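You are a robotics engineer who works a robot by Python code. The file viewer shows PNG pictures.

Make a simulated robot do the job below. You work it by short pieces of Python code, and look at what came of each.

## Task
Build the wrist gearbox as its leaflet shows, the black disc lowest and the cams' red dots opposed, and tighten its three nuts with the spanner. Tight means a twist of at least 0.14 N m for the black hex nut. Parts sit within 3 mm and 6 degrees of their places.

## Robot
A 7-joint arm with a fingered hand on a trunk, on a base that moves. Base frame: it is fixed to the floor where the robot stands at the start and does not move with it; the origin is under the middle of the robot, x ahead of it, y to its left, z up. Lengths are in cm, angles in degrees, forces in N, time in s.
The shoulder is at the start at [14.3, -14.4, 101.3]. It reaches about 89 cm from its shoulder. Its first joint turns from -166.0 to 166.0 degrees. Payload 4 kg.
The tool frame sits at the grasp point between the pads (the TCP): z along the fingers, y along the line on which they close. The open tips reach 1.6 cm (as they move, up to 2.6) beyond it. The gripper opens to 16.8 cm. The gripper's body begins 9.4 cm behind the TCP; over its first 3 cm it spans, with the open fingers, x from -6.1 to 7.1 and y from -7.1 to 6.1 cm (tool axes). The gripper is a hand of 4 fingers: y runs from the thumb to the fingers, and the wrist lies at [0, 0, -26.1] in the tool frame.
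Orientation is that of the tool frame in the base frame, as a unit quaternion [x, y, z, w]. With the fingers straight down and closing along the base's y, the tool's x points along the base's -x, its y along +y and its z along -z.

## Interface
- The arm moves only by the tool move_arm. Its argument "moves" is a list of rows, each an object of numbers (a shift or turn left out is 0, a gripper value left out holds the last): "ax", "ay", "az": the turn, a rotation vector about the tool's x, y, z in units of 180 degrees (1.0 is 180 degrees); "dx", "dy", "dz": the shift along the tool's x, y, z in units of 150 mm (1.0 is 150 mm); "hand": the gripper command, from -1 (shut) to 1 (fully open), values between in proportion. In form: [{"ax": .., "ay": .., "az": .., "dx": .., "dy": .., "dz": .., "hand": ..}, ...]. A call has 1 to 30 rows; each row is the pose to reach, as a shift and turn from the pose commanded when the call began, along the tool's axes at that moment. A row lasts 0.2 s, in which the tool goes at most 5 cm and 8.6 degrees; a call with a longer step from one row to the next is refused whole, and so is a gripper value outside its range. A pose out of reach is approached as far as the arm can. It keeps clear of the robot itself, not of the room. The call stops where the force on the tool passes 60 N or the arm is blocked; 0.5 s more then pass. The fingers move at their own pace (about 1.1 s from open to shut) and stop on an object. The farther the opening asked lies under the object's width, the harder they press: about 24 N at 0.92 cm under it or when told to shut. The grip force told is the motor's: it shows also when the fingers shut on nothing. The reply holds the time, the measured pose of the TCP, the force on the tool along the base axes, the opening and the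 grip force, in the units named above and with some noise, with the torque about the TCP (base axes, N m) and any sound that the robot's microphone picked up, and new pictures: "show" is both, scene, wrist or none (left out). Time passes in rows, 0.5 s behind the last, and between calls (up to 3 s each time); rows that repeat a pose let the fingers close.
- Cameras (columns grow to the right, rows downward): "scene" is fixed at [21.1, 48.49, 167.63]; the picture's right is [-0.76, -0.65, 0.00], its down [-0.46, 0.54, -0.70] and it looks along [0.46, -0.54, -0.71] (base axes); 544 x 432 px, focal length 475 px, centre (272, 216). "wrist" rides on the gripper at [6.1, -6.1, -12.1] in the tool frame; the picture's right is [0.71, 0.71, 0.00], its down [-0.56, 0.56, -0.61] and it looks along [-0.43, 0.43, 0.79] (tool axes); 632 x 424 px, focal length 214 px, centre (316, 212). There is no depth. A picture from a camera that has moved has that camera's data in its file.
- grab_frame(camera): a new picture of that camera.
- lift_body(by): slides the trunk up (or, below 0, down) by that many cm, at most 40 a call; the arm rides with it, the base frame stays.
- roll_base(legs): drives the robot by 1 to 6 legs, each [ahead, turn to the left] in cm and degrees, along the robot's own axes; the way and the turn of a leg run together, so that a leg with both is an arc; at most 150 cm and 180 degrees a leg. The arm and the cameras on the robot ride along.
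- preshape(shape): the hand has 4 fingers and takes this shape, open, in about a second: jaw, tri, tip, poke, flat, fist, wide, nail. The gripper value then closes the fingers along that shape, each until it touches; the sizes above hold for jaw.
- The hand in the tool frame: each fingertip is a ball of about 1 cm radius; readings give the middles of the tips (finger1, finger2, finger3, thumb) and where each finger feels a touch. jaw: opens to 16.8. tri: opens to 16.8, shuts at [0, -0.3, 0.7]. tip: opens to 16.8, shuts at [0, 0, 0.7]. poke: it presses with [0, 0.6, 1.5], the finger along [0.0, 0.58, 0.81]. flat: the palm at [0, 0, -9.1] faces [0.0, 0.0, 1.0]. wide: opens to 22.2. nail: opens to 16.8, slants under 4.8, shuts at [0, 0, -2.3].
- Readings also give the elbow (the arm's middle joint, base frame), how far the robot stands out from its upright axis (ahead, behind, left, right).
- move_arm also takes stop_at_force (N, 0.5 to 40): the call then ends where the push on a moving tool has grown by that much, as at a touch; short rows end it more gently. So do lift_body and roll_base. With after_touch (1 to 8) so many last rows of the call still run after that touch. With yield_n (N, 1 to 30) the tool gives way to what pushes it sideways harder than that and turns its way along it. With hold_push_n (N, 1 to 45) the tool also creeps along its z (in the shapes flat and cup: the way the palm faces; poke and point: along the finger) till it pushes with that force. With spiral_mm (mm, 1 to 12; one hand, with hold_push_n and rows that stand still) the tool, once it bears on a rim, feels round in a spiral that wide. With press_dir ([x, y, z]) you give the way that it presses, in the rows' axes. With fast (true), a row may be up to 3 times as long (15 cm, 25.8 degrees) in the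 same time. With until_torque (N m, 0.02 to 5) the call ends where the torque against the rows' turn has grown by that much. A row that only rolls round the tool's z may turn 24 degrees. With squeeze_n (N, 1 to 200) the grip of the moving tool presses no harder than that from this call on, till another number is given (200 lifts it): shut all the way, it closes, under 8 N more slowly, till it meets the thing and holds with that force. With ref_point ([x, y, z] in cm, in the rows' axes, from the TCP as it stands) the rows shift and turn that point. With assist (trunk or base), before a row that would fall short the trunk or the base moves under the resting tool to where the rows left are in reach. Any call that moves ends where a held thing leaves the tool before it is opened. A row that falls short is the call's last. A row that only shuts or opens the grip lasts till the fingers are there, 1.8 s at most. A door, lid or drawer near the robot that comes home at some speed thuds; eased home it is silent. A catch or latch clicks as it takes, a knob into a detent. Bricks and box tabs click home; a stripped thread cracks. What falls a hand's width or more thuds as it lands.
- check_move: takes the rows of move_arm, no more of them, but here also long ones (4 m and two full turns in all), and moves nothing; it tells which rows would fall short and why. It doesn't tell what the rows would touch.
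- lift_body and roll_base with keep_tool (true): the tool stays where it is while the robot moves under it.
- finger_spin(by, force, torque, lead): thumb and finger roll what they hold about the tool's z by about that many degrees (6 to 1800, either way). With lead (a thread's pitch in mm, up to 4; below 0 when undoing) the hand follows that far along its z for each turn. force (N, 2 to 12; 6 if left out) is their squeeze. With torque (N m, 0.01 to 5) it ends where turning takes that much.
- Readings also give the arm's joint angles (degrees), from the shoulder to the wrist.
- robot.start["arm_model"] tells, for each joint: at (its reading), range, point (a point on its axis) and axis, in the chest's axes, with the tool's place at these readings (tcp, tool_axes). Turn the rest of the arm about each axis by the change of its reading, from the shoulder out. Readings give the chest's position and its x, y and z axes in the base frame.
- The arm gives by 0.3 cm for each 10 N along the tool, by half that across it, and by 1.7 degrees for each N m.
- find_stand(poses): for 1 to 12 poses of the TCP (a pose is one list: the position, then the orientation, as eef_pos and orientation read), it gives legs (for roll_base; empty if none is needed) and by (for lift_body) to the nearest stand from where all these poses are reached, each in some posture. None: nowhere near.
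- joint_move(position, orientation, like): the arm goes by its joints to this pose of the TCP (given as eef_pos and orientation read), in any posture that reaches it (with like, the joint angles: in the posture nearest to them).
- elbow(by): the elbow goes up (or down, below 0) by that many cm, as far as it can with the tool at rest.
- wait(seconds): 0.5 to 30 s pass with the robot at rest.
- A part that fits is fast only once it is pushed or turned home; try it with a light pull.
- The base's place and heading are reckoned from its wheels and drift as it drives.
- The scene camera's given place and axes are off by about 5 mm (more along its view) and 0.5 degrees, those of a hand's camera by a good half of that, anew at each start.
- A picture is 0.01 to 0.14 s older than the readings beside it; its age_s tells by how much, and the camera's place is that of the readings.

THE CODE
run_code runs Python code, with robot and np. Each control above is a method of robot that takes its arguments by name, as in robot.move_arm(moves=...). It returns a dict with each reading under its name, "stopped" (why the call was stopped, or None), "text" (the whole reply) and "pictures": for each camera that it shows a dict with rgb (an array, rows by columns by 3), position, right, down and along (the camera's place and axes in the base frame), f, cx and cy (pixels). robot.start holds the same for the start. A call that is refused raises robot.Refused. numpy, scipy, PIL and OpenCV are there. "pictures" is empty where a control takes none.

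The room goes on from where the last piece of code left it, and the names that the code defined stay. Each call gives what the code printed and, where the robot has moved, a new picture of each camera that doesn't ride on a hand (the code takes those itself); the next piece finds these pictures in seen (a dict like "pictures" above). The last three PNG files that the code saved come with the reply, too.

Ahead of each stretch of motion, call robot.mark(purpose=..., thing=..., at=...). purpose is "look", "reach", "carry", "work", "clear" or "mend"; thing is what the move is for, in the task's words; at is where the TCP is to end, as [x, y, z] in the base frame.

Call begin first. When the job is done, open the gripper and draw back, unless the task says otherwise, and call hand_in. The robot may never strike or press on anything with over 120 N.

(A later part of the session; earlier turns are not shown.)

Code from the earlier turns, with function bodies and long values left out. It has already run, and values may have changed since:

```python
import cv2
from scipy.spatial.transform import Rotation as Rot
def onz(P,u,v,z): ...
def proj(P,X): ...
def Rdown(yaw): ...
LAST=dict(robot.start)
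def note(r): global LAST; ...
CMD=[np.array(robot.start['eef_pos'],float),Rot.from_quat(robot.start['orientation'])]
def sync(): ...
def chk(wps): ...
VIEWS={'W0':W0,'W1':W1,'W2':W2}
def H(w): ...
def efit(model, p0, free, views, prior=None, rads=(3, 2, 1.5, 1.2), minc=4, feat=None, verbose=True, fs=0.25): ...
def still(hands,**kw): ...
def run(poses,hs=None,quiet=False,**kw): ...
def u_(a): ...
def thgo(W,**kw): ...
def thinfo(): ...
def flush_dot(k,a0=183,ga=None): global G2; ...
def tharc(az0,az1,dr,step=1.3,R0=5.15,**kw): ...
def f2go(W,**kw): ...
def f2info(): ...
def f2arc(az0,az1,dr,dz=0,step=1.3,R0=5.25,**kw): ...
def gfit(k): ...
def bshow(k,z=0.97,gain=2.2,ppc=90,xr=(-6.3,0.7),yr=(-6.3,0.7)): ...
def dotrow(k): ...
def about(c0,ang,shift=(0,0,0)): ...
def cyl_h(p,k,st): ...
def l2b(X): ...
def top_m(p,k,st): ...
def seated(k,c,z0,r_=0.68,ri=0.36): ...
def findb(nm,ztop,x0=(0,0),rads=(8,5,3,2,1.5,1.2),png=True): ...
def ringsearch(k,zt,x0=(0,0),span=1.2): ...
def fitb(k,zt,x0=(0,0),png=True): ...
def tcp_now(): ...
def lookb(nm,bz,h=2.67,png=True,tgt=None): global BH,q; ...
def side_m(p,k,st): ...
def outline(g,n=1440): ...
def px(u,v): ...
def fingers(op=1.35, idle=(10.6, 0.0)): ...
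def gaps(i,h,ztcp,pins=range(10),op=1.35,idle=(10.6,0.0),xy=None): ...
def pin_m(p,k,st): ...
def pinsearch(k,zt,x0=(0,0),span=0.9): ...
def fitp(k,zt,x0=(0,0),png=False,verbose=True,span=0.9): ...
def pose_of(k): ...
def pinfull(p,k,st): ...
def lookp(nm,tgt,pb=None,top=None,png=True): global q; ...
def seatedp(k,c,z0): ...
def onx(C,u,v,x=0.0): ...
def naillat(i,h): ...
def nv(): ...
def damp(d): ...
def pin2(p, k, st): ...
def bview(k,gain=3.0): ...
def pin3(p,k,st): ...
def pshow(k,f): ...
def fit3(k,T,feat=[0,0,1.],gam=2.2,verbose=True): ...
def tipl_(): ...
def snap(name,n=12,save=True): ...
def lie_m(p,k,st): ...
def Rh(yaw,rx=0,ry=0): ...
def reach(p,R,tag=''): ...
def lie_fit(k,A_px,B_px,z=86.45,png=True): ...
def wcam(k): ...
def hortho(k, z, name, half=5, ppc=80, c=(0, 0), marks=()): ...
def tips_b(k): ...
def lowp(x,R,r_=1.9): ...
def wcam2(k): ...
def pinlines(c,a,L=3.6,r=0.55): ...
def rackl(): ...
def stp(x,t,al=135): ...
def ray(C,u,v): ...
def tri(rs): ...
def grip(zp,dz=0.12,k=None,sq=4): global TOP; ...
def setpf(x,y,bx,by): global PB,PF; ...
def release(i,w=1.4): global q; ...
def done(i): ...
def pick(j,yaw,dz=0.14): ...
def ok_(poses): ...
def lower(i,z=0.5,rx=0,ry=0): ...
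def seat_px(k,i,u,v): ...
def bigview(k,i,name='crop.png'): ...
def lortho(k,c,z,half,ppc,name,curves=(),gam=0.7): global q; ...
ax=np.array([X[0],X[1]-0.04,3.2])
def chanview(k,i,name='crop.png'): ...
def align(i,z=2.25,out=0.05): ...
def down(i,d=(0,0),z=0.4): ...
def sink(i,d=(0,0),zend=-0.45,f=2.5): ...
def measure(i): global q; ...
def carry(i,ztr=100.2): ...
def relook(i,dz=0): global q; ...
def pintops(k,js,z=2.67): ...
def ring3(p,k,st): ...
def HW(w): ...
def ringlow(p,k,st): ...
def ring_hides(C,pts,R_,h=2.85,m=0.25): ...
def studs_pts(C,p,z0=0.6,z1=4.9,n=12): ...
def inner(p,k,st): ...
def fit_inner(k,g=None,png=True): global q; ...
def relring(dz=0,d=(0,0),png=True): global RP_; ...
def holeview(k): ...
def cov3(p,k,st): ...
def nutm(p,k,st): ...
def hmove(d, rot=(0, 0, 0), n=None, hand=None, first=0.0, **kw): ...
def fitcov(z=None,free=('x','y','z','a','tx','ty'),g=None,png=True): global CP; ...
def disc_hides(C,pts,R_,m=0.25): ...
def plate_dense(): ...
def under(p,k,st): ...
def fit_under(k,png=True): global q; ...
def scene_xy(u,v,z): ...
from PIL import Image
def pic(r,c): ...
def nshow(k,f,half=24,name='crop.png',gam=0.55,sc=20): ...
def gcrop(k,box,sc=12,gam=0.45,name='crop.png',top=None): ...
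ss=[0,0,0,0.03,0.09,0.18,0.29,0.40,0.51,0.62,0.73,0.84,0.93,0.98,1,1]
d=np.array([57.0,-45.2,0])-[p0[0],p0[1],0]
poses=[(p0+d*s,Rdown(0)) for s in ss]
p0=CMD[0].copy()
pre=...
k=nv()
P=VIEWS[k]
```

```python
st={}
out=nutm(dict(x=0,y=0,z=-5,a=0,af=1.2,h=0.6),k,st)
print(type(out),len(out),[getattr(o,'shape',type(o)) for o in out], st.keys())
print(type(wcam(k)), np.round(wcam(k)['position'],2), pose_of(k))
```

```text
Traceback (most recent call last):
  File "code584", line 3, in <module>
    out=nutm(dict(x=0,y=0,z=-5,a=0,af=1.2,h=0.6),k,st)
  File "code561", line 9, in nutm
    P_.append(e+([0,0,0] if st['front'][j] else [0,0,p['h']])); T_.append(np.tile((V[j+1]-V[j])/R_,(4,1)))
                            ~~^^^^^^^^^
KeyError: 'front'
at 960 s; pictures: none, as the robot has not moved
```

```python
out=nutm(dict(x=0,y=0,z=-5,a=0,af=1.2,h=0.6),k,None)
print(type(out),len(out),[getattr(o,'shape',type(o)) for o in out], out[-1].keys() if hasattr(out[-1],'keys') else None)
print(np.round(wcam(k)['position'],2), pose_of(k))
def nut_geom(C,p,st,mask=None):
    Rm_=Rot.from_rotvec(np.radians([p.get('tx',0),p.get('ty',0),0])).as_matrix()
    c=np.array([p['x'],p['y'],p['z']]); R_=p['af']/np.sqrt(3)
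    V=np.array([[R_*np.cos(np.radians(p['a']+60*i)),R_*np.sin(np.radians(p['a']+60*i)),0] for i in range(7)])
    if st is None:
        o=Rm_.T@(C['position']-c)
        st=dict(front=[float(((V[j]+V[j+1])/2)@(o-(V[j]+V[j+1])/2))>0 for j in range(6)])
    P_=[];T_=[]
    for j in range(6):
        e=V[j]+np.linspace(0.2,0.8,4)[:,None]*(V[j+1]-V[j])
        P_.append(e+([0,0,0] if st['front'][j] else [0,0,p['h']])); T_.append(np.tile((V[j+1]-V[j])/R_,(4,1)))
        if st['front'][j]!=st['front'][j-1]:
            P_.append(V[j]+np.linspace(0.3,0.7,3)[:,None]*[0,0,p['h']]); T_.append(np.tile([0,0,1.],(3,1)))
    pts=np.vstack(P_)@Rm_.T+c; tan=np.vstack(T_)@Rm_.T
    if 'ok' not in st: st['ok']=np.ones(len(pts),bool) if mask is None else mask(C,pts)
    return C,pts,tan,st['ok'],st
def nutw(p,k,st): return nut_geom(wcam(k),p,st)
def nshow(k,f,C=None,half=20,name='crop.png',gam=0.55,sc=22,top=None):
    P=VIEWS[k]; C=C or wcam(k)
    c=proj(C,np.array([[f['x'],f['y'],f['z']+0.3]]))[0]
    u0,v0=int(c[0])-half,int(c[1])-half
    im=P['rgb'][v0:v0+2*half,u0:u0+2*half].astype(float); top=top or im.max()
    im=np.clip(im/top,0,1)**gam*255
    im=cv2.resize(im,None,fx=sc,fy=sc,interpolation=cv2.INTER_CUBIC).clip(0,255).astype(np.uint8)
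    Rm_=Rot.from_rotvec(np.radians([f.get('tx',0),f.get('ty',0),0])).as_matrix()
    for zz,col in ((0,(255,255,0)),(f['h'],(0,255,0))):
        pts=np.array([[f['af']/np.sqrt(3)*np.cos(np.radians(f['a']+60*i)),f['af']/np.sqrt(3)*np.sin(np.radians(f['a']+60*i)),zz] for i in range(6)])@Rm_.T+[f['x'],f['y'],f['z']]
        for a in proj(C,pts): cv2.circle(im,(int((a[0]-u0+0.5)*sc),int((a[1]-v0+0.5)*sc)),3,col,-1)
    Image.fromarray(im).save(name)
def fitnut(k,uv,z=85.95,free=('x','y','a'),png=True,af=1.24,h=0.6,rads=(2.5,2,1.5,1.2),model=None):
    g=onz(wcam(k),uv[0],uv[1],z+0.3); best=None
    for a0 in (-20,0,20):
        f=efit(model or nutw,dict(x=g[0],y=g[1],z=z,a=a0,af=af,h=h),free,[k],rads=rads,minc=2,verbose=True)
        best=f
    if png: nshow(k,best)
    return best
f=fitnut(k,(318.5,151))
```

```text
<class 'tuple'> 5 [<class 'dict'>, (30, 3), (30, 3), (30,), <class 'dict'>] dict_keys(['front', 'ok'])
[ 48.44 -51.2  103.46] (array([ 57.09, -45.13,  93.02]), array([[ 0.97,  0.  , -0.22],
       [ 0.  ,  1.  ,  0.  ],
       [ 0.22, -0.  ,  0.97]]))
x=57.768(0.010) y=-45.622(0.009) a=-10.891(2.427) | n [30] rms 0.21
x=57.766(0.010) y=-45.622(0.009) a=-13.591(2.068) | n [30] rms 0.20
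x=57.759(0.010) y=-45.619(0.010) a=42.030(1.813) | n [30] rms 0.26
at 960 s; pictures: crop.png
```

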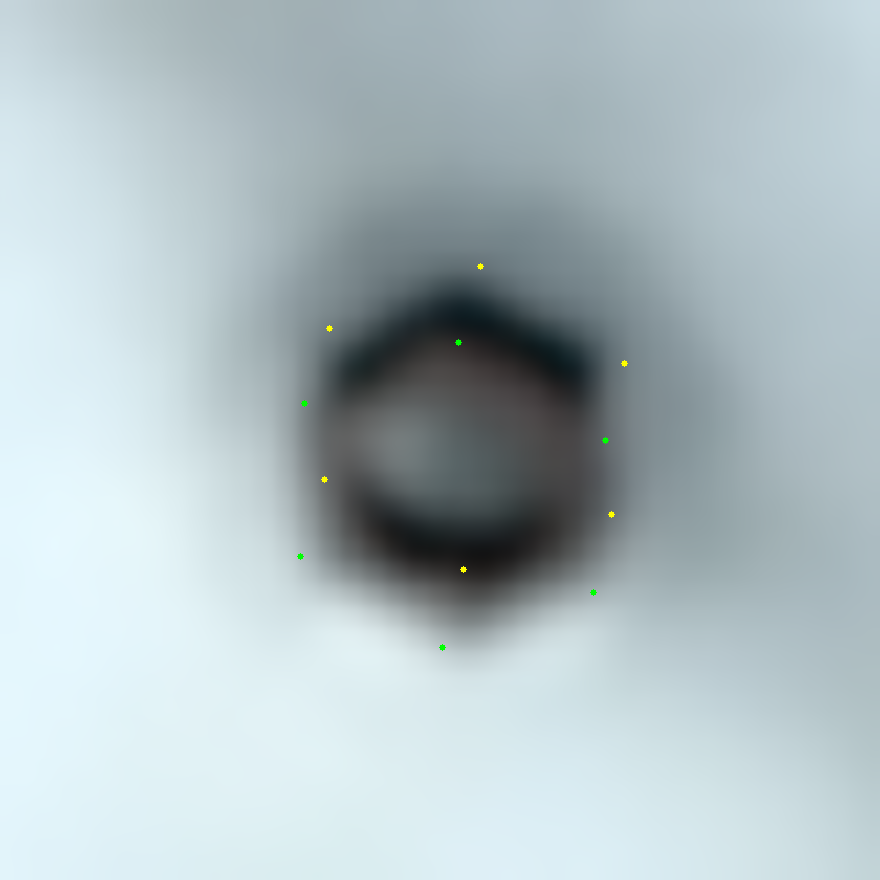

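```python
r=robot.preshape(shape='nail'); note(r); print(r['fingertips'], r['stopped'])
def Nt(N,yaw,t=-13,zn=-1.38):
    R=Rh(yaw,0,t); return (np.array(N,float)-R.apply([0,0,zn]),R)
wp=[Nt([57.75,-45.62,88.3],-11)]
print(ok_(wp+[Nt([57.75,-45.62,86.0],-11)]), H(2.4))
```

```text
[[12.16, -0.06, -1.06], [-0.02, 9.31, 0.69], [-12.22, 0.05, -1.15], [-0.01, -9.44, 0.65]] None
True -0.7142857142857143
at 961 s; pictures: scene
```

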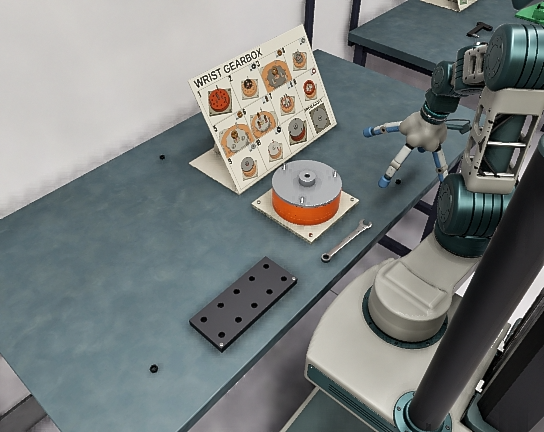

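```python
p0,R0=CMD[0].copy(),CMD[1]
pT,RT=wp[0]
ss=[0.04,0.12,0.24,0.38,0.52,0.66,0.80,0.92,1,1]
poses=[(p0+(pT-p0)*s,Rh(-11*min(1,s*1.4),0,-13)) for s in ss]
r=run(poses,hs=[H(2.4)]*len(poses))
k=nv(); snap(k,n=16,save=False); P=VIEWS[k]
Image.fromarray(np.uint8(P['rgb'].clip(0,255))).resize((1264,848),Image.LANCZOS).save('w.png')
gcrop(k,(266,150,366,250),9,0.7)
```

```text
t 963.3 pos [58.11, -45.59, 86.78] yaw -10.8 tilt 13.0 F [0.2, 0.3, 0.6] T [0.01, -0.01, -0.01] w 2.7 ff 7.5 stop None q [92.4, -39.4, 9.5, 135.9, -8.9, 24.2, -126.2]
    joints allow a turn about the tool's z of: [330.0, -50.0]
    stops so far: 2, the hardest at 87 N
   tips [[12.3, 0.05, -1.18], [-0.03, 2.31, -2.42], [-12.3, 0.0, -1.26], [-0.04, -2.03, -2.54]]
at 963 s; pictures: scene, w.png, crop.png
```

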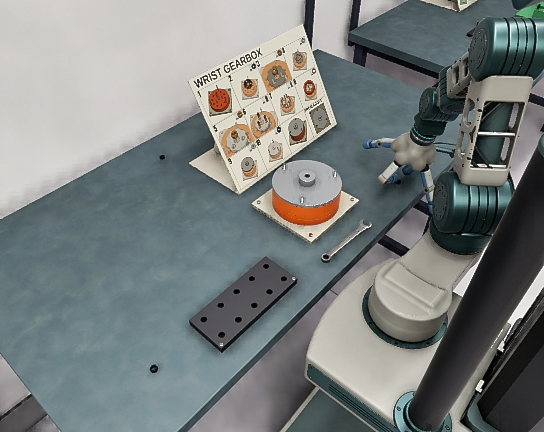

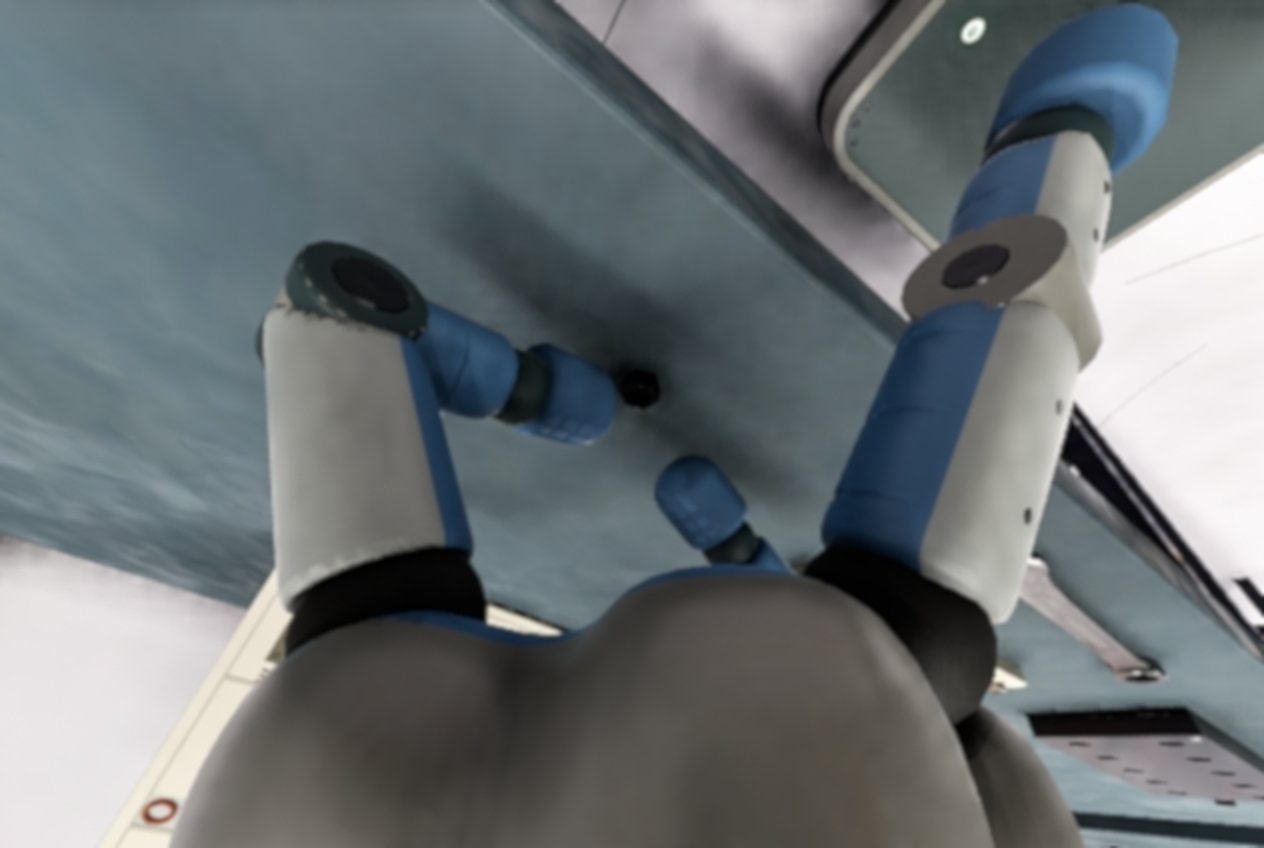

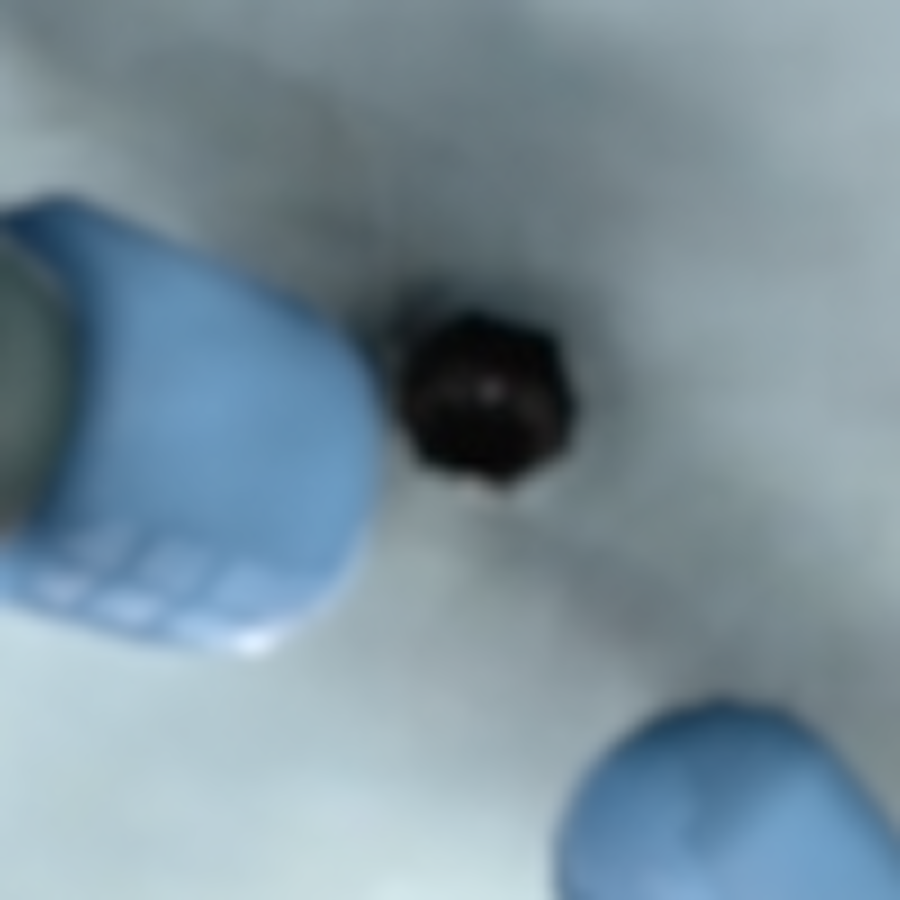

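```python
f=fitnut(k,(320,194))
pp,RR=pose_of(k); print(pp); tb=tips_b(k); print(tb)
print('nail mid', pp+RR@np.array([0,0.14,1.38]))
```

```text
x=57.689(0.009) y=-45.620(0.007) a=-9.153(2.136) | n [29] rms 0.17
x=57.688(0.009) y=-45.620(0.007) a=-10.267(2.114) | n [29] rms 0.17
x=57.688(0.008) y=-45.621(0.006) a=-10.482(1.878) | n [30] rms 0.18
[ 58.09 -45.6   86.79]
[[ 46.06 -43.24  85.18]
 [ 58.02 -43.22  89.15]
 [ 69.58 -47.8   90.78]
 [ 57.18 -47.48  89.28]]
nail mid [ 57.81 -45.4   88.14]
at 963 s; pictures: crop.png
```

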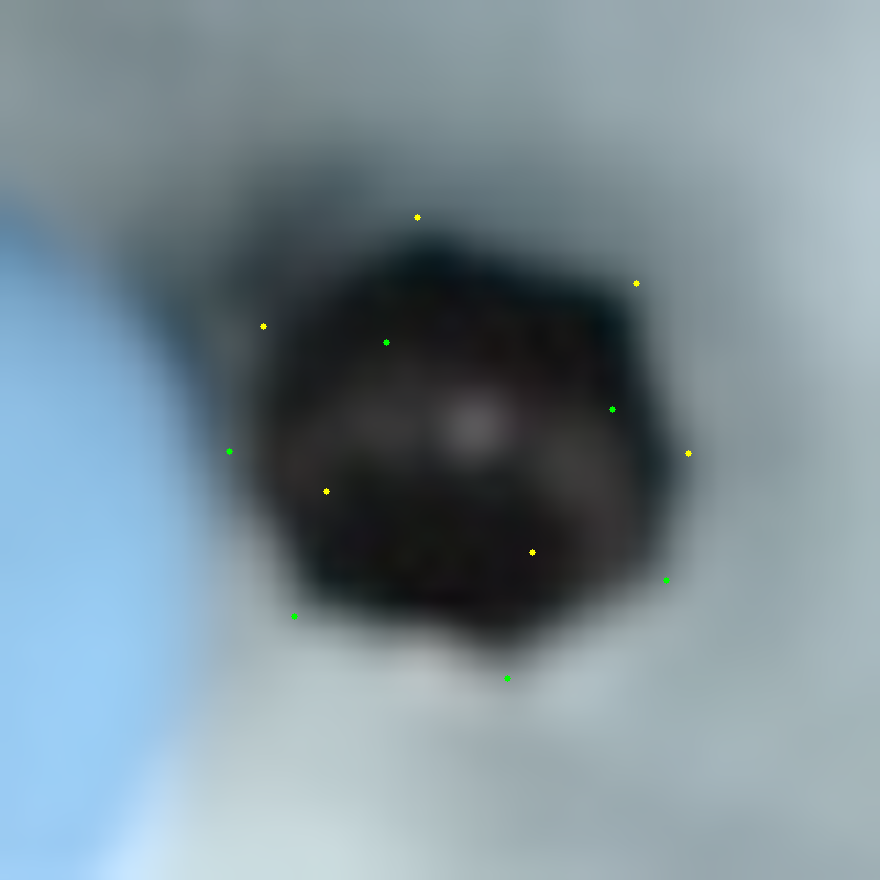

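```python
def vdir():  # vertical down in the rows' axes
    return [float(x) for x in CMD[1].inv().apply([0,0,-1.0])]
p0,R0=CMD[0].copy(),CMD[1]
poses=[(p0+np.array(d),R0) for d in ([-0.01,-0.1,-0.3],[-0.03,-0.2,-0.8],[-0.03,-0.2,-1.3],[-0.03,-0.2,-1.7],[-0.03,-0.2,-1.9])]
r=run(poses,hs=[H(2.4)]*len(poses),stop_at_force=4)
r=still([H(2.4)]*4,hold_push_n=3,press_dir=vdir())
print(LAST['text'])
k=nv(); snap(k,n=16,save=False); gcrop(k,(266,170,366,260),10,0.6)
```

```text
t 964.6 pos [58.11, -45.83, 84.84] yaw -10.8 tilt 13.0 F [0.7, 0.2, 0.8] T [-0.01, 0.02, 0.01] w 2.39 ff 0.0 stop None q [92.3, -38.9, 13.4, 136.1, -8.7, 20.2, -127.1]
    joints allow a turn about the tool's z of: [330.0, -50.0]
    stops so far: 2, the hardest at 87 N
   tips [[12.42, 0.13, -1.29], [0.01, 2.19, -2.31], [-12.46, -0.04, -1.2], [0.07, -2.27, -2.29]]
t 965.7 pos [58.05, -45.78, 84.85] yaw -10.8 tilt 13.0 F [-0.2, -0.3, 2.8] T [0.02, 0.07, 0.05] w 2.43 ff 0.1 stop None q [92.3, -38.9, 13.6, 136.1, -8.7, 20.0, -127.2]
    mean force: [0.06, -0.11, 1.96]
    touch: [-, [0.57, 1.71, -1.34], -, [0.57, -1.69, -1.25]]
    joints allow a turn about the tool's z of: [330.0, -50.0]
    stops so far: 2, the hardest at 87 N
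t: 965.7
eef_pos: [58.05, -45.78, 84.85]
orientation: [0.093, 0.989, -0.014, 0.112]
ft_force: [-0.2, -0.3, 2.8]
mean force: [0.06, -0.11, 1.96]
ft_torque: [0.02, 0.07, 0.05]
grip_width: 2.43
finger_force: 0.1
shape: nail
fingertips: [[12.42, 0.13, -1.29], [0.04, 2.18, -2.43], [-12.46, -0.04, -1.2], [-0.08, -2.06, -2.29]]
touch: [-, [0.57, 1.71, -1.34], -, [0.57, -1.69, -1.25]]
joint angles: [92.3, -38.9, 13.6, 136.1, -8.7, 20.0, -127.2]
elbow: [40.61, -31.74, 133.07]
joints allow a turn about the tool's z of: [330.0, -50.0]
trunk travel left (down, up): [-56.8, 2.2]
robot x, y, heading: [28.71, -7.7, 1.8]
stands out: [41.1, 26.3, 26.7, 48.0]
chest position: [28.75, -7.48, 108.35]
chest axes: [[0.9996, 0.0299, 0.0001], [-0.0299, 0.9996, -0.0001], [-0.0001, 0.0001, 1.0]]
stops so far: 2, the hardest at 87 N
at 966 s; pictures: scene, crop.png
```

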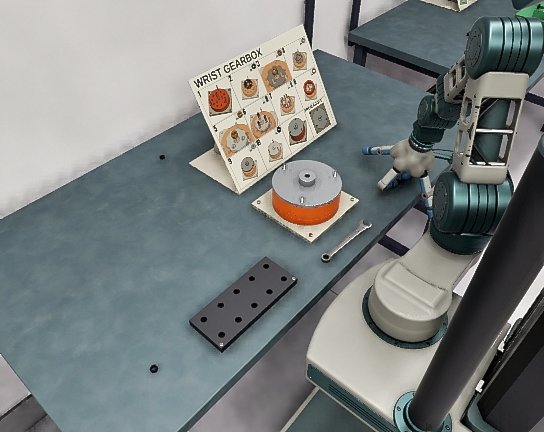

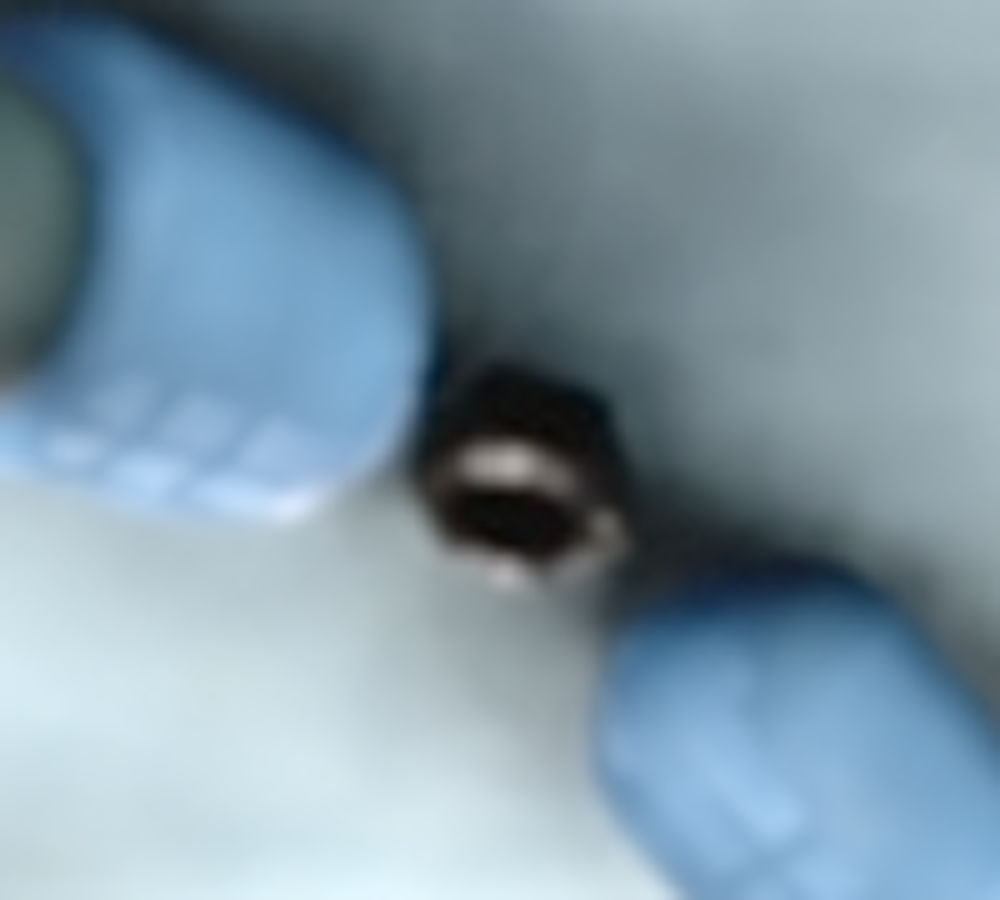

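```python
r=still([-1]*5,hold_push_n=3,press_dir=vdir(),squeeze_n=5)
print(LAST['text'])
k=nv(); snap(k,n=16,save=False); gcrop(k,(276,180,356,260),12,0.6)
```

```text
t 967.2 pos [58.03, -45.85, 84.75] yaw -10.8 tilt 12.8 F [-0.1, -0.2, 1.8] T [0.0, 0.0, 0.03] w 0.98 ff 5.0 stop None q [92.3, -38.9, 13.8, 136.1, -8.7, 19.8, -127.2]
    mean force: [0.11, -0.18, 2.36]
    touch: [-, [0.08, 0.71, -1.99], -, [0.03, -0.57, -1.96]]
    joints allow a turn about the tool's z of: [330.0, -50.0]
    stops so far: 2, the hardest at 87 N
t: 967.2
eef_pos: [58.03, -45.85, 84.75]
orientation: [0.093, 0.989, -0.013, 0.111]
ft_force: [-0.1, -0.2, 1.8]
mean force: [0.11, -0.18, 2.36]
ft_torque: [0.0, 0.0, 0.03]
grip_width: 0.98
finger_force: 5.0
shape: nail
fingertips: [[11.4, 0.05, -0.33], [-0.05, 1.37, -2.48], [-11.19, -0.04, -0.43], [0.01, -1.2, -2.49]]
touch: [-, [0.08, 0.71, -1.99], -, [0.03, -0.57, -1.96]]
joint angles: [92.3, -38.9, 13.8, 136.1, -8.7, 19.8, -127.2]
elbow: [40.73, -31.76, 132.99]
joints allow a turn about the tool's z of: [330.0, -50.0]
trunk travel left (down, up): [-56.8, 2.2]
robot x, y, heading: [28.71, -7.7, 1.8]
stands out: [40.3, 26.3, 26.7, 47.3]
chest position: [28.76, -7.49, 108.34]
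chest axes: [[0.9996, 0.0299, 0.0], [-0.0299, 0.9996, 0.0001], [0.0, -0.0001, 1.0]]
stops so far: 2, the hardest at 87 N
at 967 s; pictures: scene, crop.png
```

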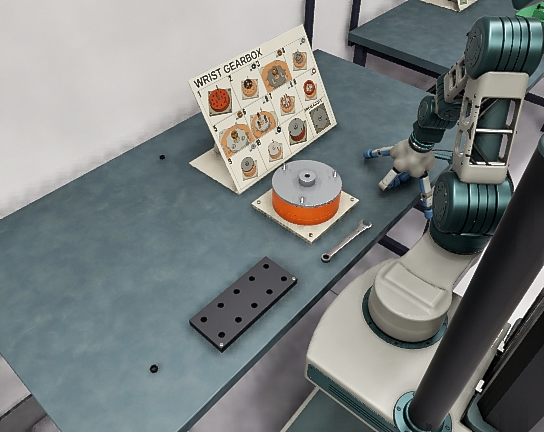

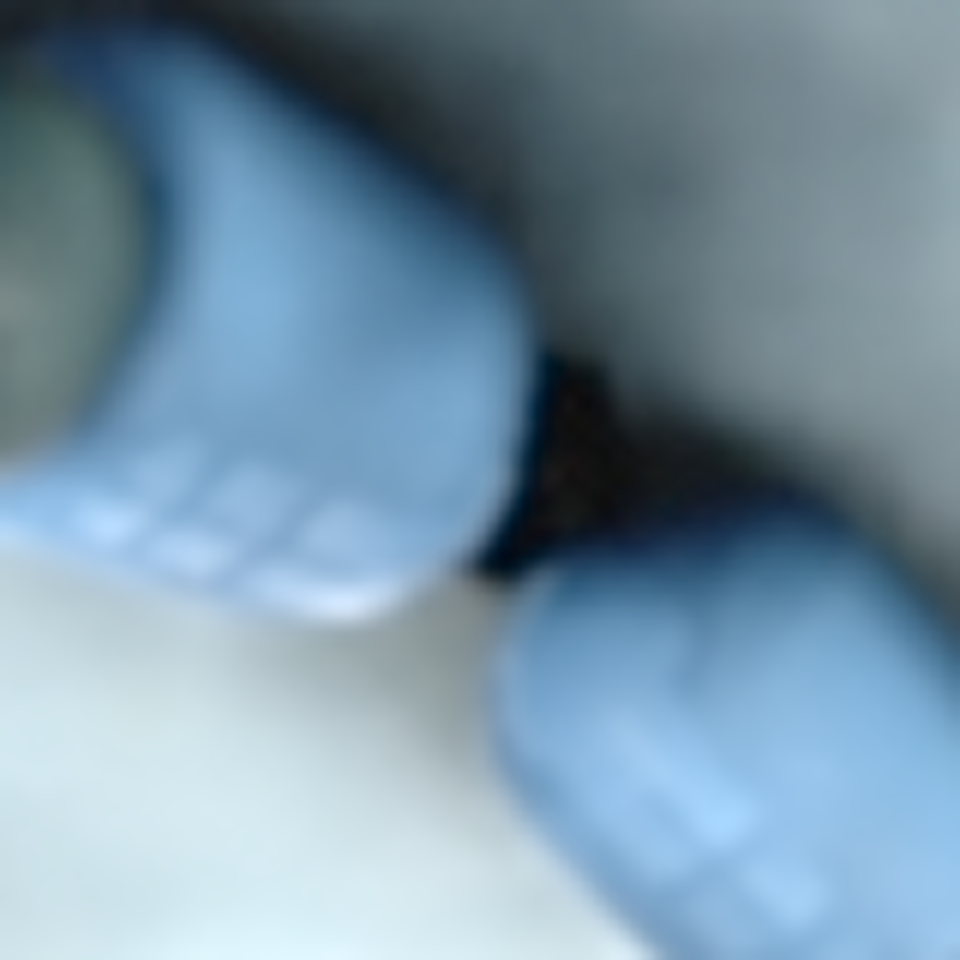

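```python
robot.mark(purpose='carry', thing='black hex nut', at=[67.0,-28.9,94.0])
sync(); p0,R0=CMD[0].copy(),CMD[1]
poses=[(p0+np.array([0,0,d]),R0) for d in (0.06,0.14,0.25,0.4,0.65,1.0,1.5,1.9)]
r=run(poses,hs=[-1]*len(poses))
print(LAST['text'])
k=nv(); snap(k,n=16,save=False); gcrop(k,(276,180,356,260),12,0.6)
```

```text
t 969.1 pos [57.97, -45.81, 85.67] yaw -10.8 tilt 13.0 F [-0.1, -0.1, 0.2] T [0.02, 0.02, 0.02] w 0.02 ff 3.1 stop stopped in row 8: the held thing left the tool; the commanded pose is now the measured one q [92.3, -38.8, 11.9, 136.0, -8.9, 21.9, -127.0]
    joints allow a turn about the tool's z of: [330.0, -50.0]
    stops so far: 2, the hardest at 87 N
    stopped in row 8: the held thing left the tool; the commanded pose is now the measured one
   tips [[12.29, 0.0, -1.25], [0.01, 0.87, -2.29], [-12.28, -0.02, -1.26], [-0.03, -0.66, -2.1]]
t: 969.1
eef_pos: [57.97, -45.81, 85.67]
orientation: [0.093, 0.989, -0.013, 0.112]
ft_force: [-0.1, -0.1, 0.2]
ft_torque: [0.02, 0.02, 0.02]
grip_width: 0.02
finger_force: 3.1
shape: nail
fingertips: [[12.29, 0.0, -1.25], [0.01, 0.87, -2.29], [-12.28, -0.02, -1.26], [-0.03, -0.66, -2.1]]
joint angles: [92.3, -38.8, 11.9, 136.0, -8.9, 21.9, -127.0]
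elbow: [40.11, -30.93, 133.18]
joints allow a turn about the tool's z of: [330.0, -50.0]
trunk travel left (down, up): [-56.8, 2.2]
robot x, y, heading: [28.71, -7.7, 1.8]
stands out: [41.1, 26.3, 26.7, 46.8]
chest position: [28.76, -7.5, 108.34]
chest axes: [[0.9996, 0.0299, 0.0], [-0.0299, 0.9996, 0.0001], [0.0, -0.0001, 1.0]]
stops so far: 2, the hardest at 87 N
stopped in row 8: the held thing left the tool; the commanded pose is now the measured one
at 969 s; pictures: scene, crop.png
```

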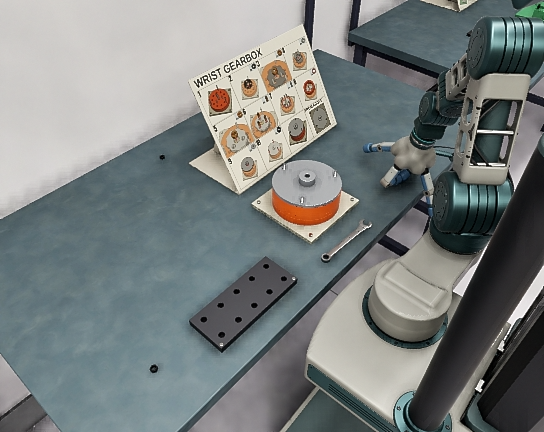

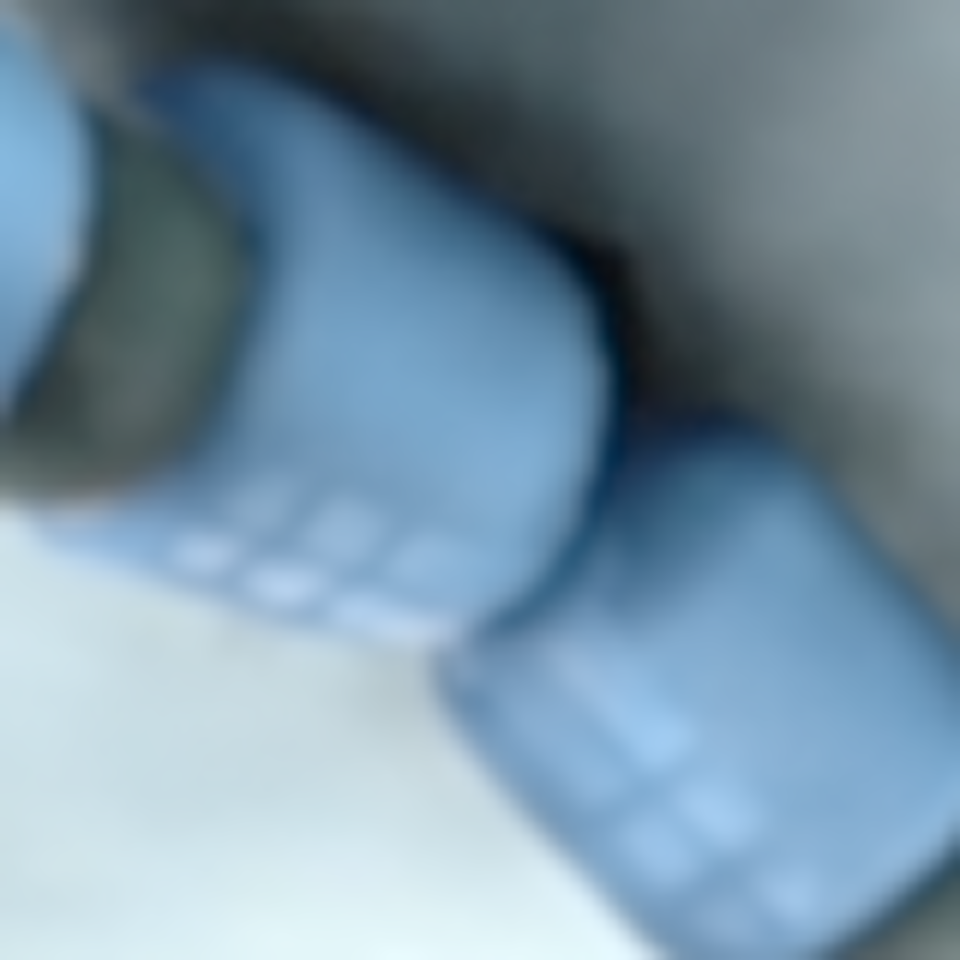

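```python
print(Rh(-90,22,0).apply([0,-1,0]), Rh(-90,22,0).apply([0,0,1]))
for y in (-45.6,-48,-50):
    wps=[(np.array([57.7,-45.6,92]),Rh(-30)),(np.array([57.7,-45.6,88]),Rh(-71)),(np.array([52.0,y,87.7]),Rh(-90)),(np.array([51.75,y,87.0]),Rh(-90,22,0))]
    print(y); chk(wps)
# bench edge from the last wide view
P=VIEWS['W484'] if 'W484' in VIEWS else None
print([kk for kk in list(VIEWS)[-8:]])
```

```text
[-0.93 -0.   -0.37] [ 0.37  0.   -0.93]
-45.6
every row is in reach
fingertips at the last pose, as now bent (base frame): [[51.3, -33.3, 88.1], [51.8, -45.7, 89.4], [51.3, -58.0, 88.1], [50.3, -45.7, 88.7]]
-48
every row is in reach
fingertips at the last pose, as now bent (base frame): [[51.3, -35.7, 88.1], [51.8, -48.1, 89.4], [51.3, -60.4, 88.1], [50.3, -48.1, 88.8]]
-50
every row is in reach
fingertips at the last pose, as now bent (base frame): [[51.3, -37.7, 88.1], [51.8, -50.1, 89.4], [51.3, -62.4, 88.1], [50.3, -50.1, 88.7]]
['W481', 'W482', 'W483', 'W484', 'W485', 'W486', 'W487', 'W488']
at 969 s; pictures: scene
```

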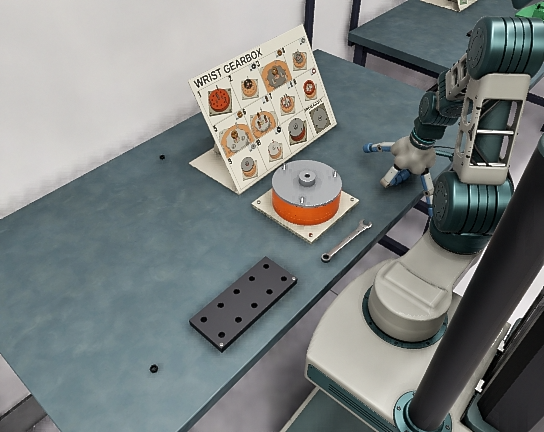

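```python
robot.mark(purpose='mend', thing='black hex nut', at=[57.7,-45.6,87.8])
sync(); p0=CMD[0].copy()
poses=[(p0+[0,0,0.5],Rh(-11,0,-13)),(p0+[0,0,1.8],Rh(-11,0,-11)),(p0+[-0.1,0,3.4],Rh(-14,0,-6)),(p0+[-0.2,0.1,4.8],Rh(-21,0,-2))]
for yw,z in ((-29,5.6),(-37.4,5.9),(-45.8,6),(-54.2,6),(-62.6,6),(-68.5,6),(-71,6)):
    poses.append((p0+[-0.3,0.15,z],Rh(yw)))
hs=[H(1.0),H(2.5),H(4.0),H(6),H(8),H(10),H(12),H(14),H(16),1,1]
r=run(poses,hs=hs,squeeze_n=200)
r=robot.preshape(shape='tip'); note(r); print(r['fingertips'], r['stopped'])
k=nv(); snap(k,n=16,save=False); P=VIEWS[k]
Image.fromarray(np.uint8(P['rgb'].clip(0,255))).resize((1264,848),Image.LANCZOS).save('w.png')
```

```text
t 971.8 pos [57.67, -45.77, 91.78] yaw -70.9 tilt 0.2 F [0.0, 0.8, -0.3] T [0.0, 0.01, 0.0] w 16.6 ff 0.1 stop None q [77.2, -25.6, 4.2, 128.0, 0.0, 47.6, -68.9]
    joints allow a turn about the tool's z of: [260.0, -110.0]
    stops so far: 2, the hardest at 87 N
   tips [[12.36, 0.01, -1.26], [0.0, 9.19, 0.64], [-12.42, 0.0, -1.29], [0.04, -9.15, 0.73]]
[[12.36, 0.01, -1.26], [-0.04, 9.33, 0.72], [-12.42, 0.0, -1.29], [-0.02, -9.42, 0.69]] None
at 973 s; pictures: scene, w.png
```

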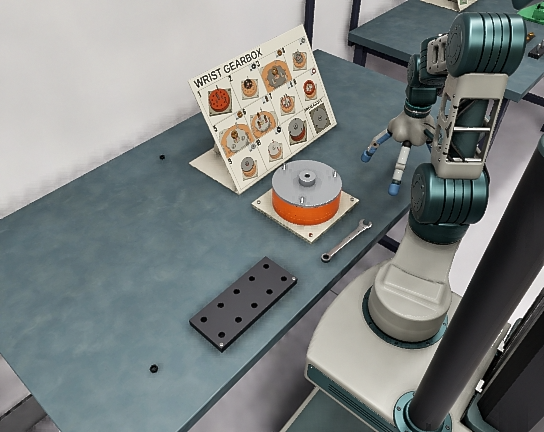

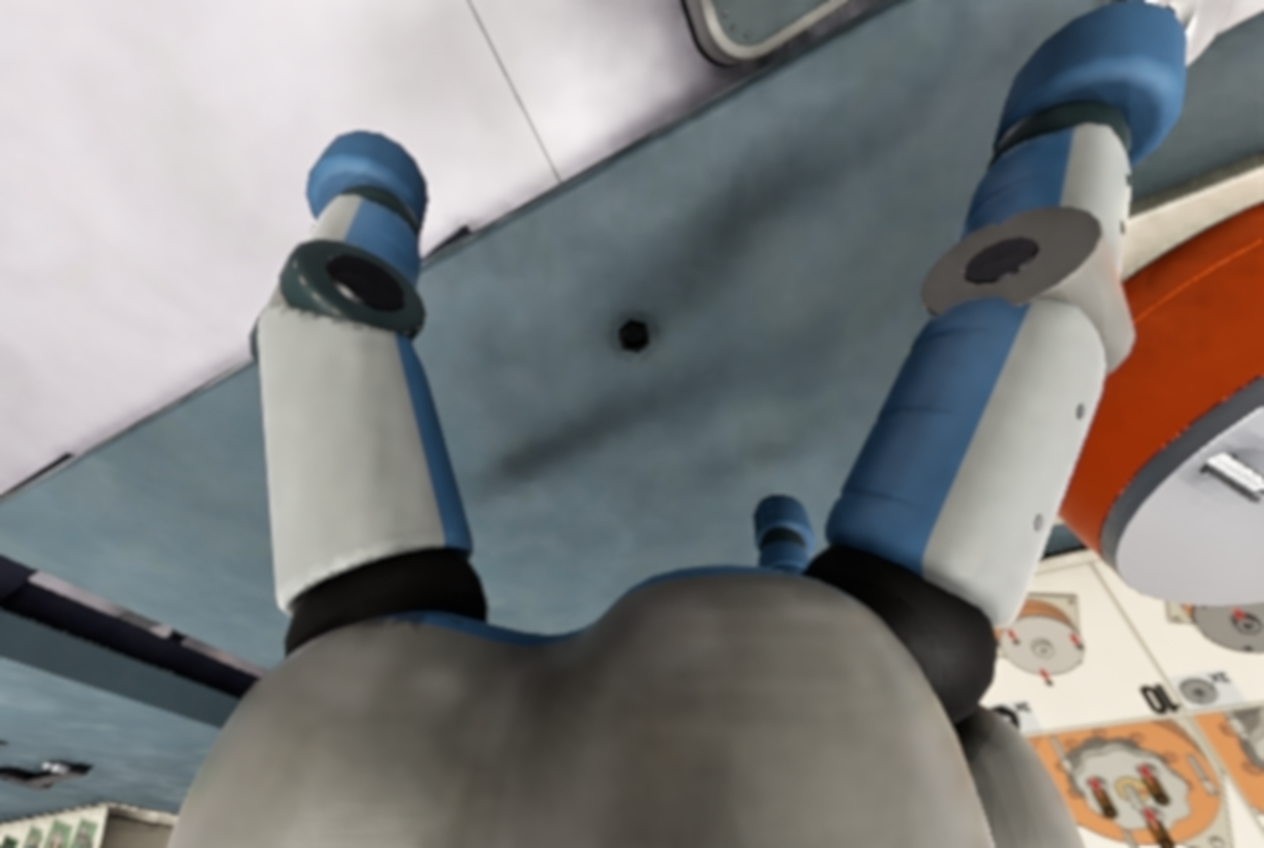

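```python
f=fitnut(k,(316.5,168),z=85.98,h=0.65,af=1.26,png=False)
from scipy.ndimage import map_coordinates
def edgeprof(k,ys,z=85.98,x0=50.0,x1=53.5):
    C=wcam(k); g=VIEWS[k]['rgb'].astype(float).mean(2)
    xs=np.arange(x0,x1,0.02); out=[]
    for y in ys:
        pr=0
        for dy in np.linspace(-0.6,0.6,7):
            uv=proj(C,np.c_[xs,np.full_like(xs,y+dy),np.full_like(xs,z)])
            pr=pr+map_coordinates(g,[uv[:,1],uv[:,0]],order=1)/7
        out.append(pr)
    return xs,np.array(out)
import matplotlib; matplotlib.use('Agg'); import matplotlib.pyplot as plt
fig,ax=plt.subplots(3,1,figsize=(11,12))
for a,kk,ys in zip(ax,(k,'W484','W485'),((-48,-45.6,-43,-40),(-54,-52,-50,-48),(-52,-49,-46,-43))):
    xs,pr=edgeprof(kk,ys)
    for y,p_ in zip(ys,pr): a.plot(xs,p_,label=str(y))
    a.legend(); a.grid(); a.set_title(kk+str(np.round(wcam(kk)['position'],1)))
plt.savefig('p.png',dpi=80)
```

```text
x=57.753(0.012) y=-45.718(0.009) a=-21.314(1.377) | n [30] rms 0.28
x=57.753(0.012) y=-45.718(0.009) a=-21.324(1.378) | n [30] rms 0.28
x=57.751(0.012) y=-45.696(0.010) a=49.400(1.576) | n [30] rms 0.27
Traceback (most recent call last):
  File "code594", line 14, in <module>
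    import matplotlib; matplotlib.use('Agg'); import matplotlib.pyplot as plt
    ^^^^^^^^^^^^^^^^^
ModuleNotFoundError: No module named 'matplotlib'
at 973 s; pictures: none, as the robot has not moved
```

```python
def strip(k,y0,y1,z=85.98,x0=49.5,x1=54.5,ppc=70,gam=0.7):
    C=wcam(k); im=VIEWS[k]['rgb'].astype(float)
    xs=np.arange(x1,x0,-1/ppc); ys=np.arange(y1,y0,-1/ppc)
    X,Y=np.meshgrid(xs,ys,indexing='ij')
    uv=proj(C,np.c_[X.ravel(),Y.ravel(),np.full(X.size,z)])
    o=np.stack([map_coordinates(im[...,c],[uv[:,1],uv[:,0]],order=3,mode='nearest') for c in range(3)],1).reshape(X.shape+(3,))
    o=(np.clip(o/160,0,1)**gam*255).astype(np.uint8).copy()
    for x in np.arange(np.ceil(x0*2)/2,x1,0.5):
        v=int((x1-x)*ppc)
        for u in range(0,o.shape[1],200): cv2.line(o,(u,v),(u+14,v),(255,255,0),1)
        cv2.putText(o,'%.1f'%x,(16,v+4),0,0.4,(255,255,0),1)
    return o
Image.fromarray(np.vstack([strip(kk,-54,-39) for kk in (k,'W484','W485')])).save('p.png')
print([np.round(wcam(kk)['position'],1) for kk in (k,'W484','W485')])
```

```text
[array([ 49.9, -42. , 103.8]), array([ 48.4, -51.2, 103.5]), array([ 48.4, -49.9,  97.2])]
at 973 s; pictures: p.png
```

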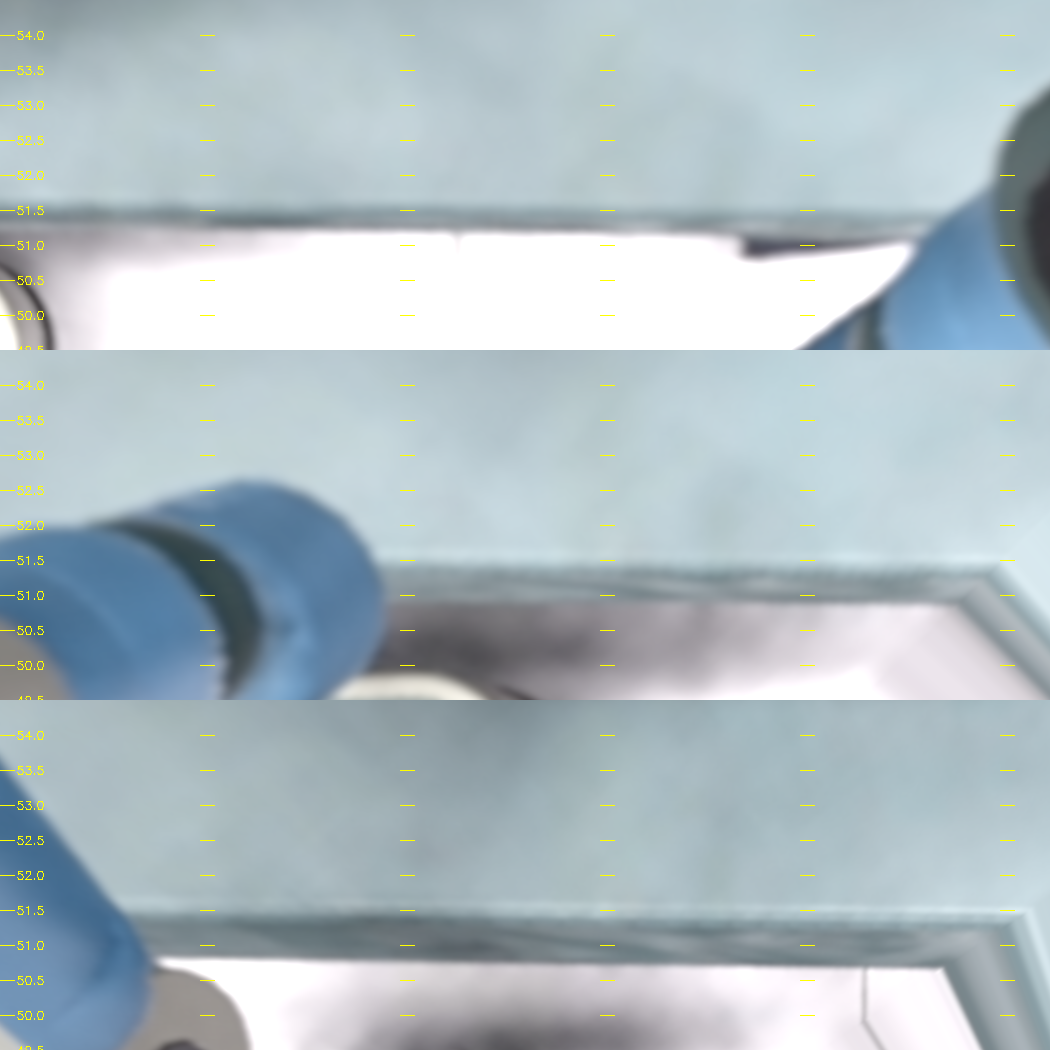

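```python
robot.mark(purpose='reach', thing='black hex nut', at=[57.75,-45.7,87.8])
sync(); p0=CMD[0].copy(); pT=np.array([57.75,-45.7,87.95])
ss=[0.02,0.08,0.18,0.32,0.48,0.64,0.8,0.92,1]
poses=[(p0+(pT-p0)*s,Rh(-71-2*s)) for s in ss]
r=run(poses,hs=[H(2.2)]*len(poses))
k=nv(); snap(k,n=16,save=False); gcrop(k,(266,150,366,240),10,0.6)
f=fitnut(k,(316.5,189),z=85.98,h=0.65,af=1.26,png=False,rads=(2,1.5,1.2))
print(tips_b(k)[[1,3]].mean(0))
```

```text
t 975.0 pos [57.92, -45.73, 87.96] yaw -73.2 tilt 0.2 F [0.0, 0.6, 0.4] T [0.03, -0.01, 0.03] w 2.6 ff 12.4 stop None q [76.4, -24.8, 10.0, 130.2, -0.1, 39.9, -66.7]
    joints allow a turn about the tool's z of: [260.0, -110.0]
    stops so far: 2, the hardest at 87 N
   tips [[12.36, 0.01, -1.26], [0.07, 2.3, 0.73], [-12.42, 0.0, -1.29], [0.02, -2.21, 0.68]]
x=57.740(0.009) y=-45.727(0.009) a=-16.482(1.994) | n [25] rms 0.26
x=57.744(0.010) y=-45.709(0.010) a=-15.519(2.046) | n [24] rms 0.29
x=57.759(0.009) y=-45.697(0.009) a=-4.449(2.093) | n [26] rms 0.27
[ 57.95 -45.68  87.15]
at 975 s; pictures: scene, crop.png
```

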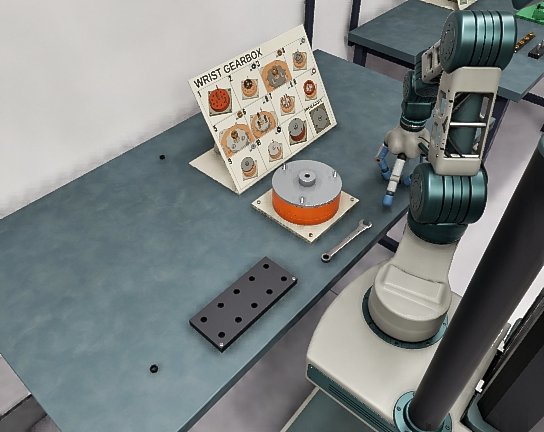

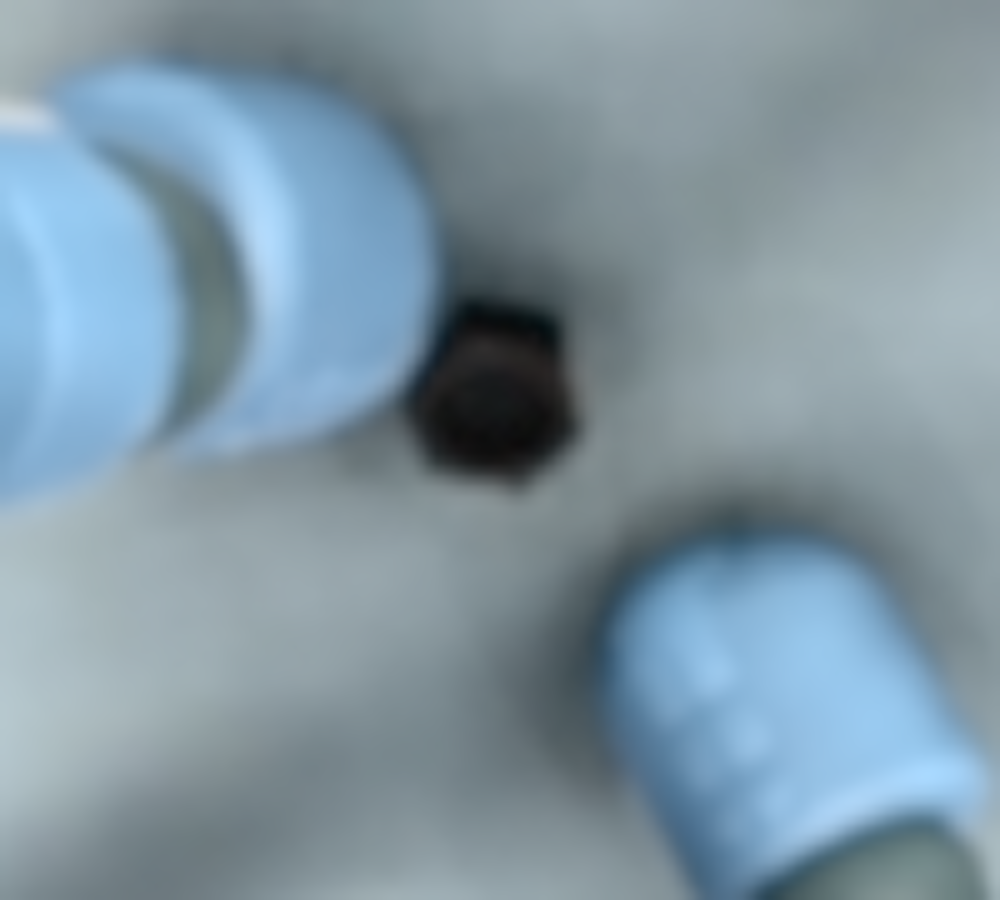

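```python
p0,R0=CMD[0].copy(),CMD[1]
poses=[(p0+np.array([-0.08,0,0]),R0)]*6
r=run(poses,hs=[H(0.6)]*6,hold_push_n=2,squeeze_n=2)
print(LAST['text'][:520])
k=nv(); snap(k,n=16,save=False); gcrop(k,(276,160,356,230),12,0.6)
```

```text
t 977.3 pos [57.73, -45.82, 87.84] yaw -73.2 tilt 0.2 F [0.1, 0.1, 0.5] T [0.02, -0.01, 0.01] w 0.92 ff 1.7 stop None q [76.5, -24.8, 9.9, 130.3, -0.1, 39.8, -66.8]
    mean force: [0.04, 0.1, 2.46]
    touch: [-, [0.01, 0.65, 1.22], -, [-0.02, -0.66, 1.16]]
    joints allow a turn about the tool's z of: [260.0, -110.0]
    stops so far: 2, the hardest at 87 N
   tips [[11.6, 0.02, -0.64], [0.0, 1.23, 0.62], [-11.8, -0.03, -0.64], [-0.03, -1.19, 0.59]]
t: 977.3
eef_pos: [57.73, -45.82, 87.84]
orientation: [0.596, 0.803, 0.001, 0.001]
ft_force: [0.1, 0.1, 0.5]
mean force: [0.04, 0.1, 2.46]
ft_torque: [0.02, -0.01, 0.01]
grip_width: 0.92
finger_force: 1.7
shape: tip
fingertips: [[11.6, 0.02, -0.64], [0.0, 1.23, 0.62], [-11.8, -0.03, -0.64], [-0.03, -1.19, 0.59]]
touch: [-, [0.01, 0.65, 1.22], -, [-0.02, -0.66, 1.16]]
joint angles: [76.5, -24.8, 9.9, 130.3, -0.1, 39.8, -66.8]
elbow: [44.47, -29.45, 133.78]
joints allow a turn about the tool's z of: [260.0, -110.0]
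t
at 977 s; pictures: scene, crop.png
```

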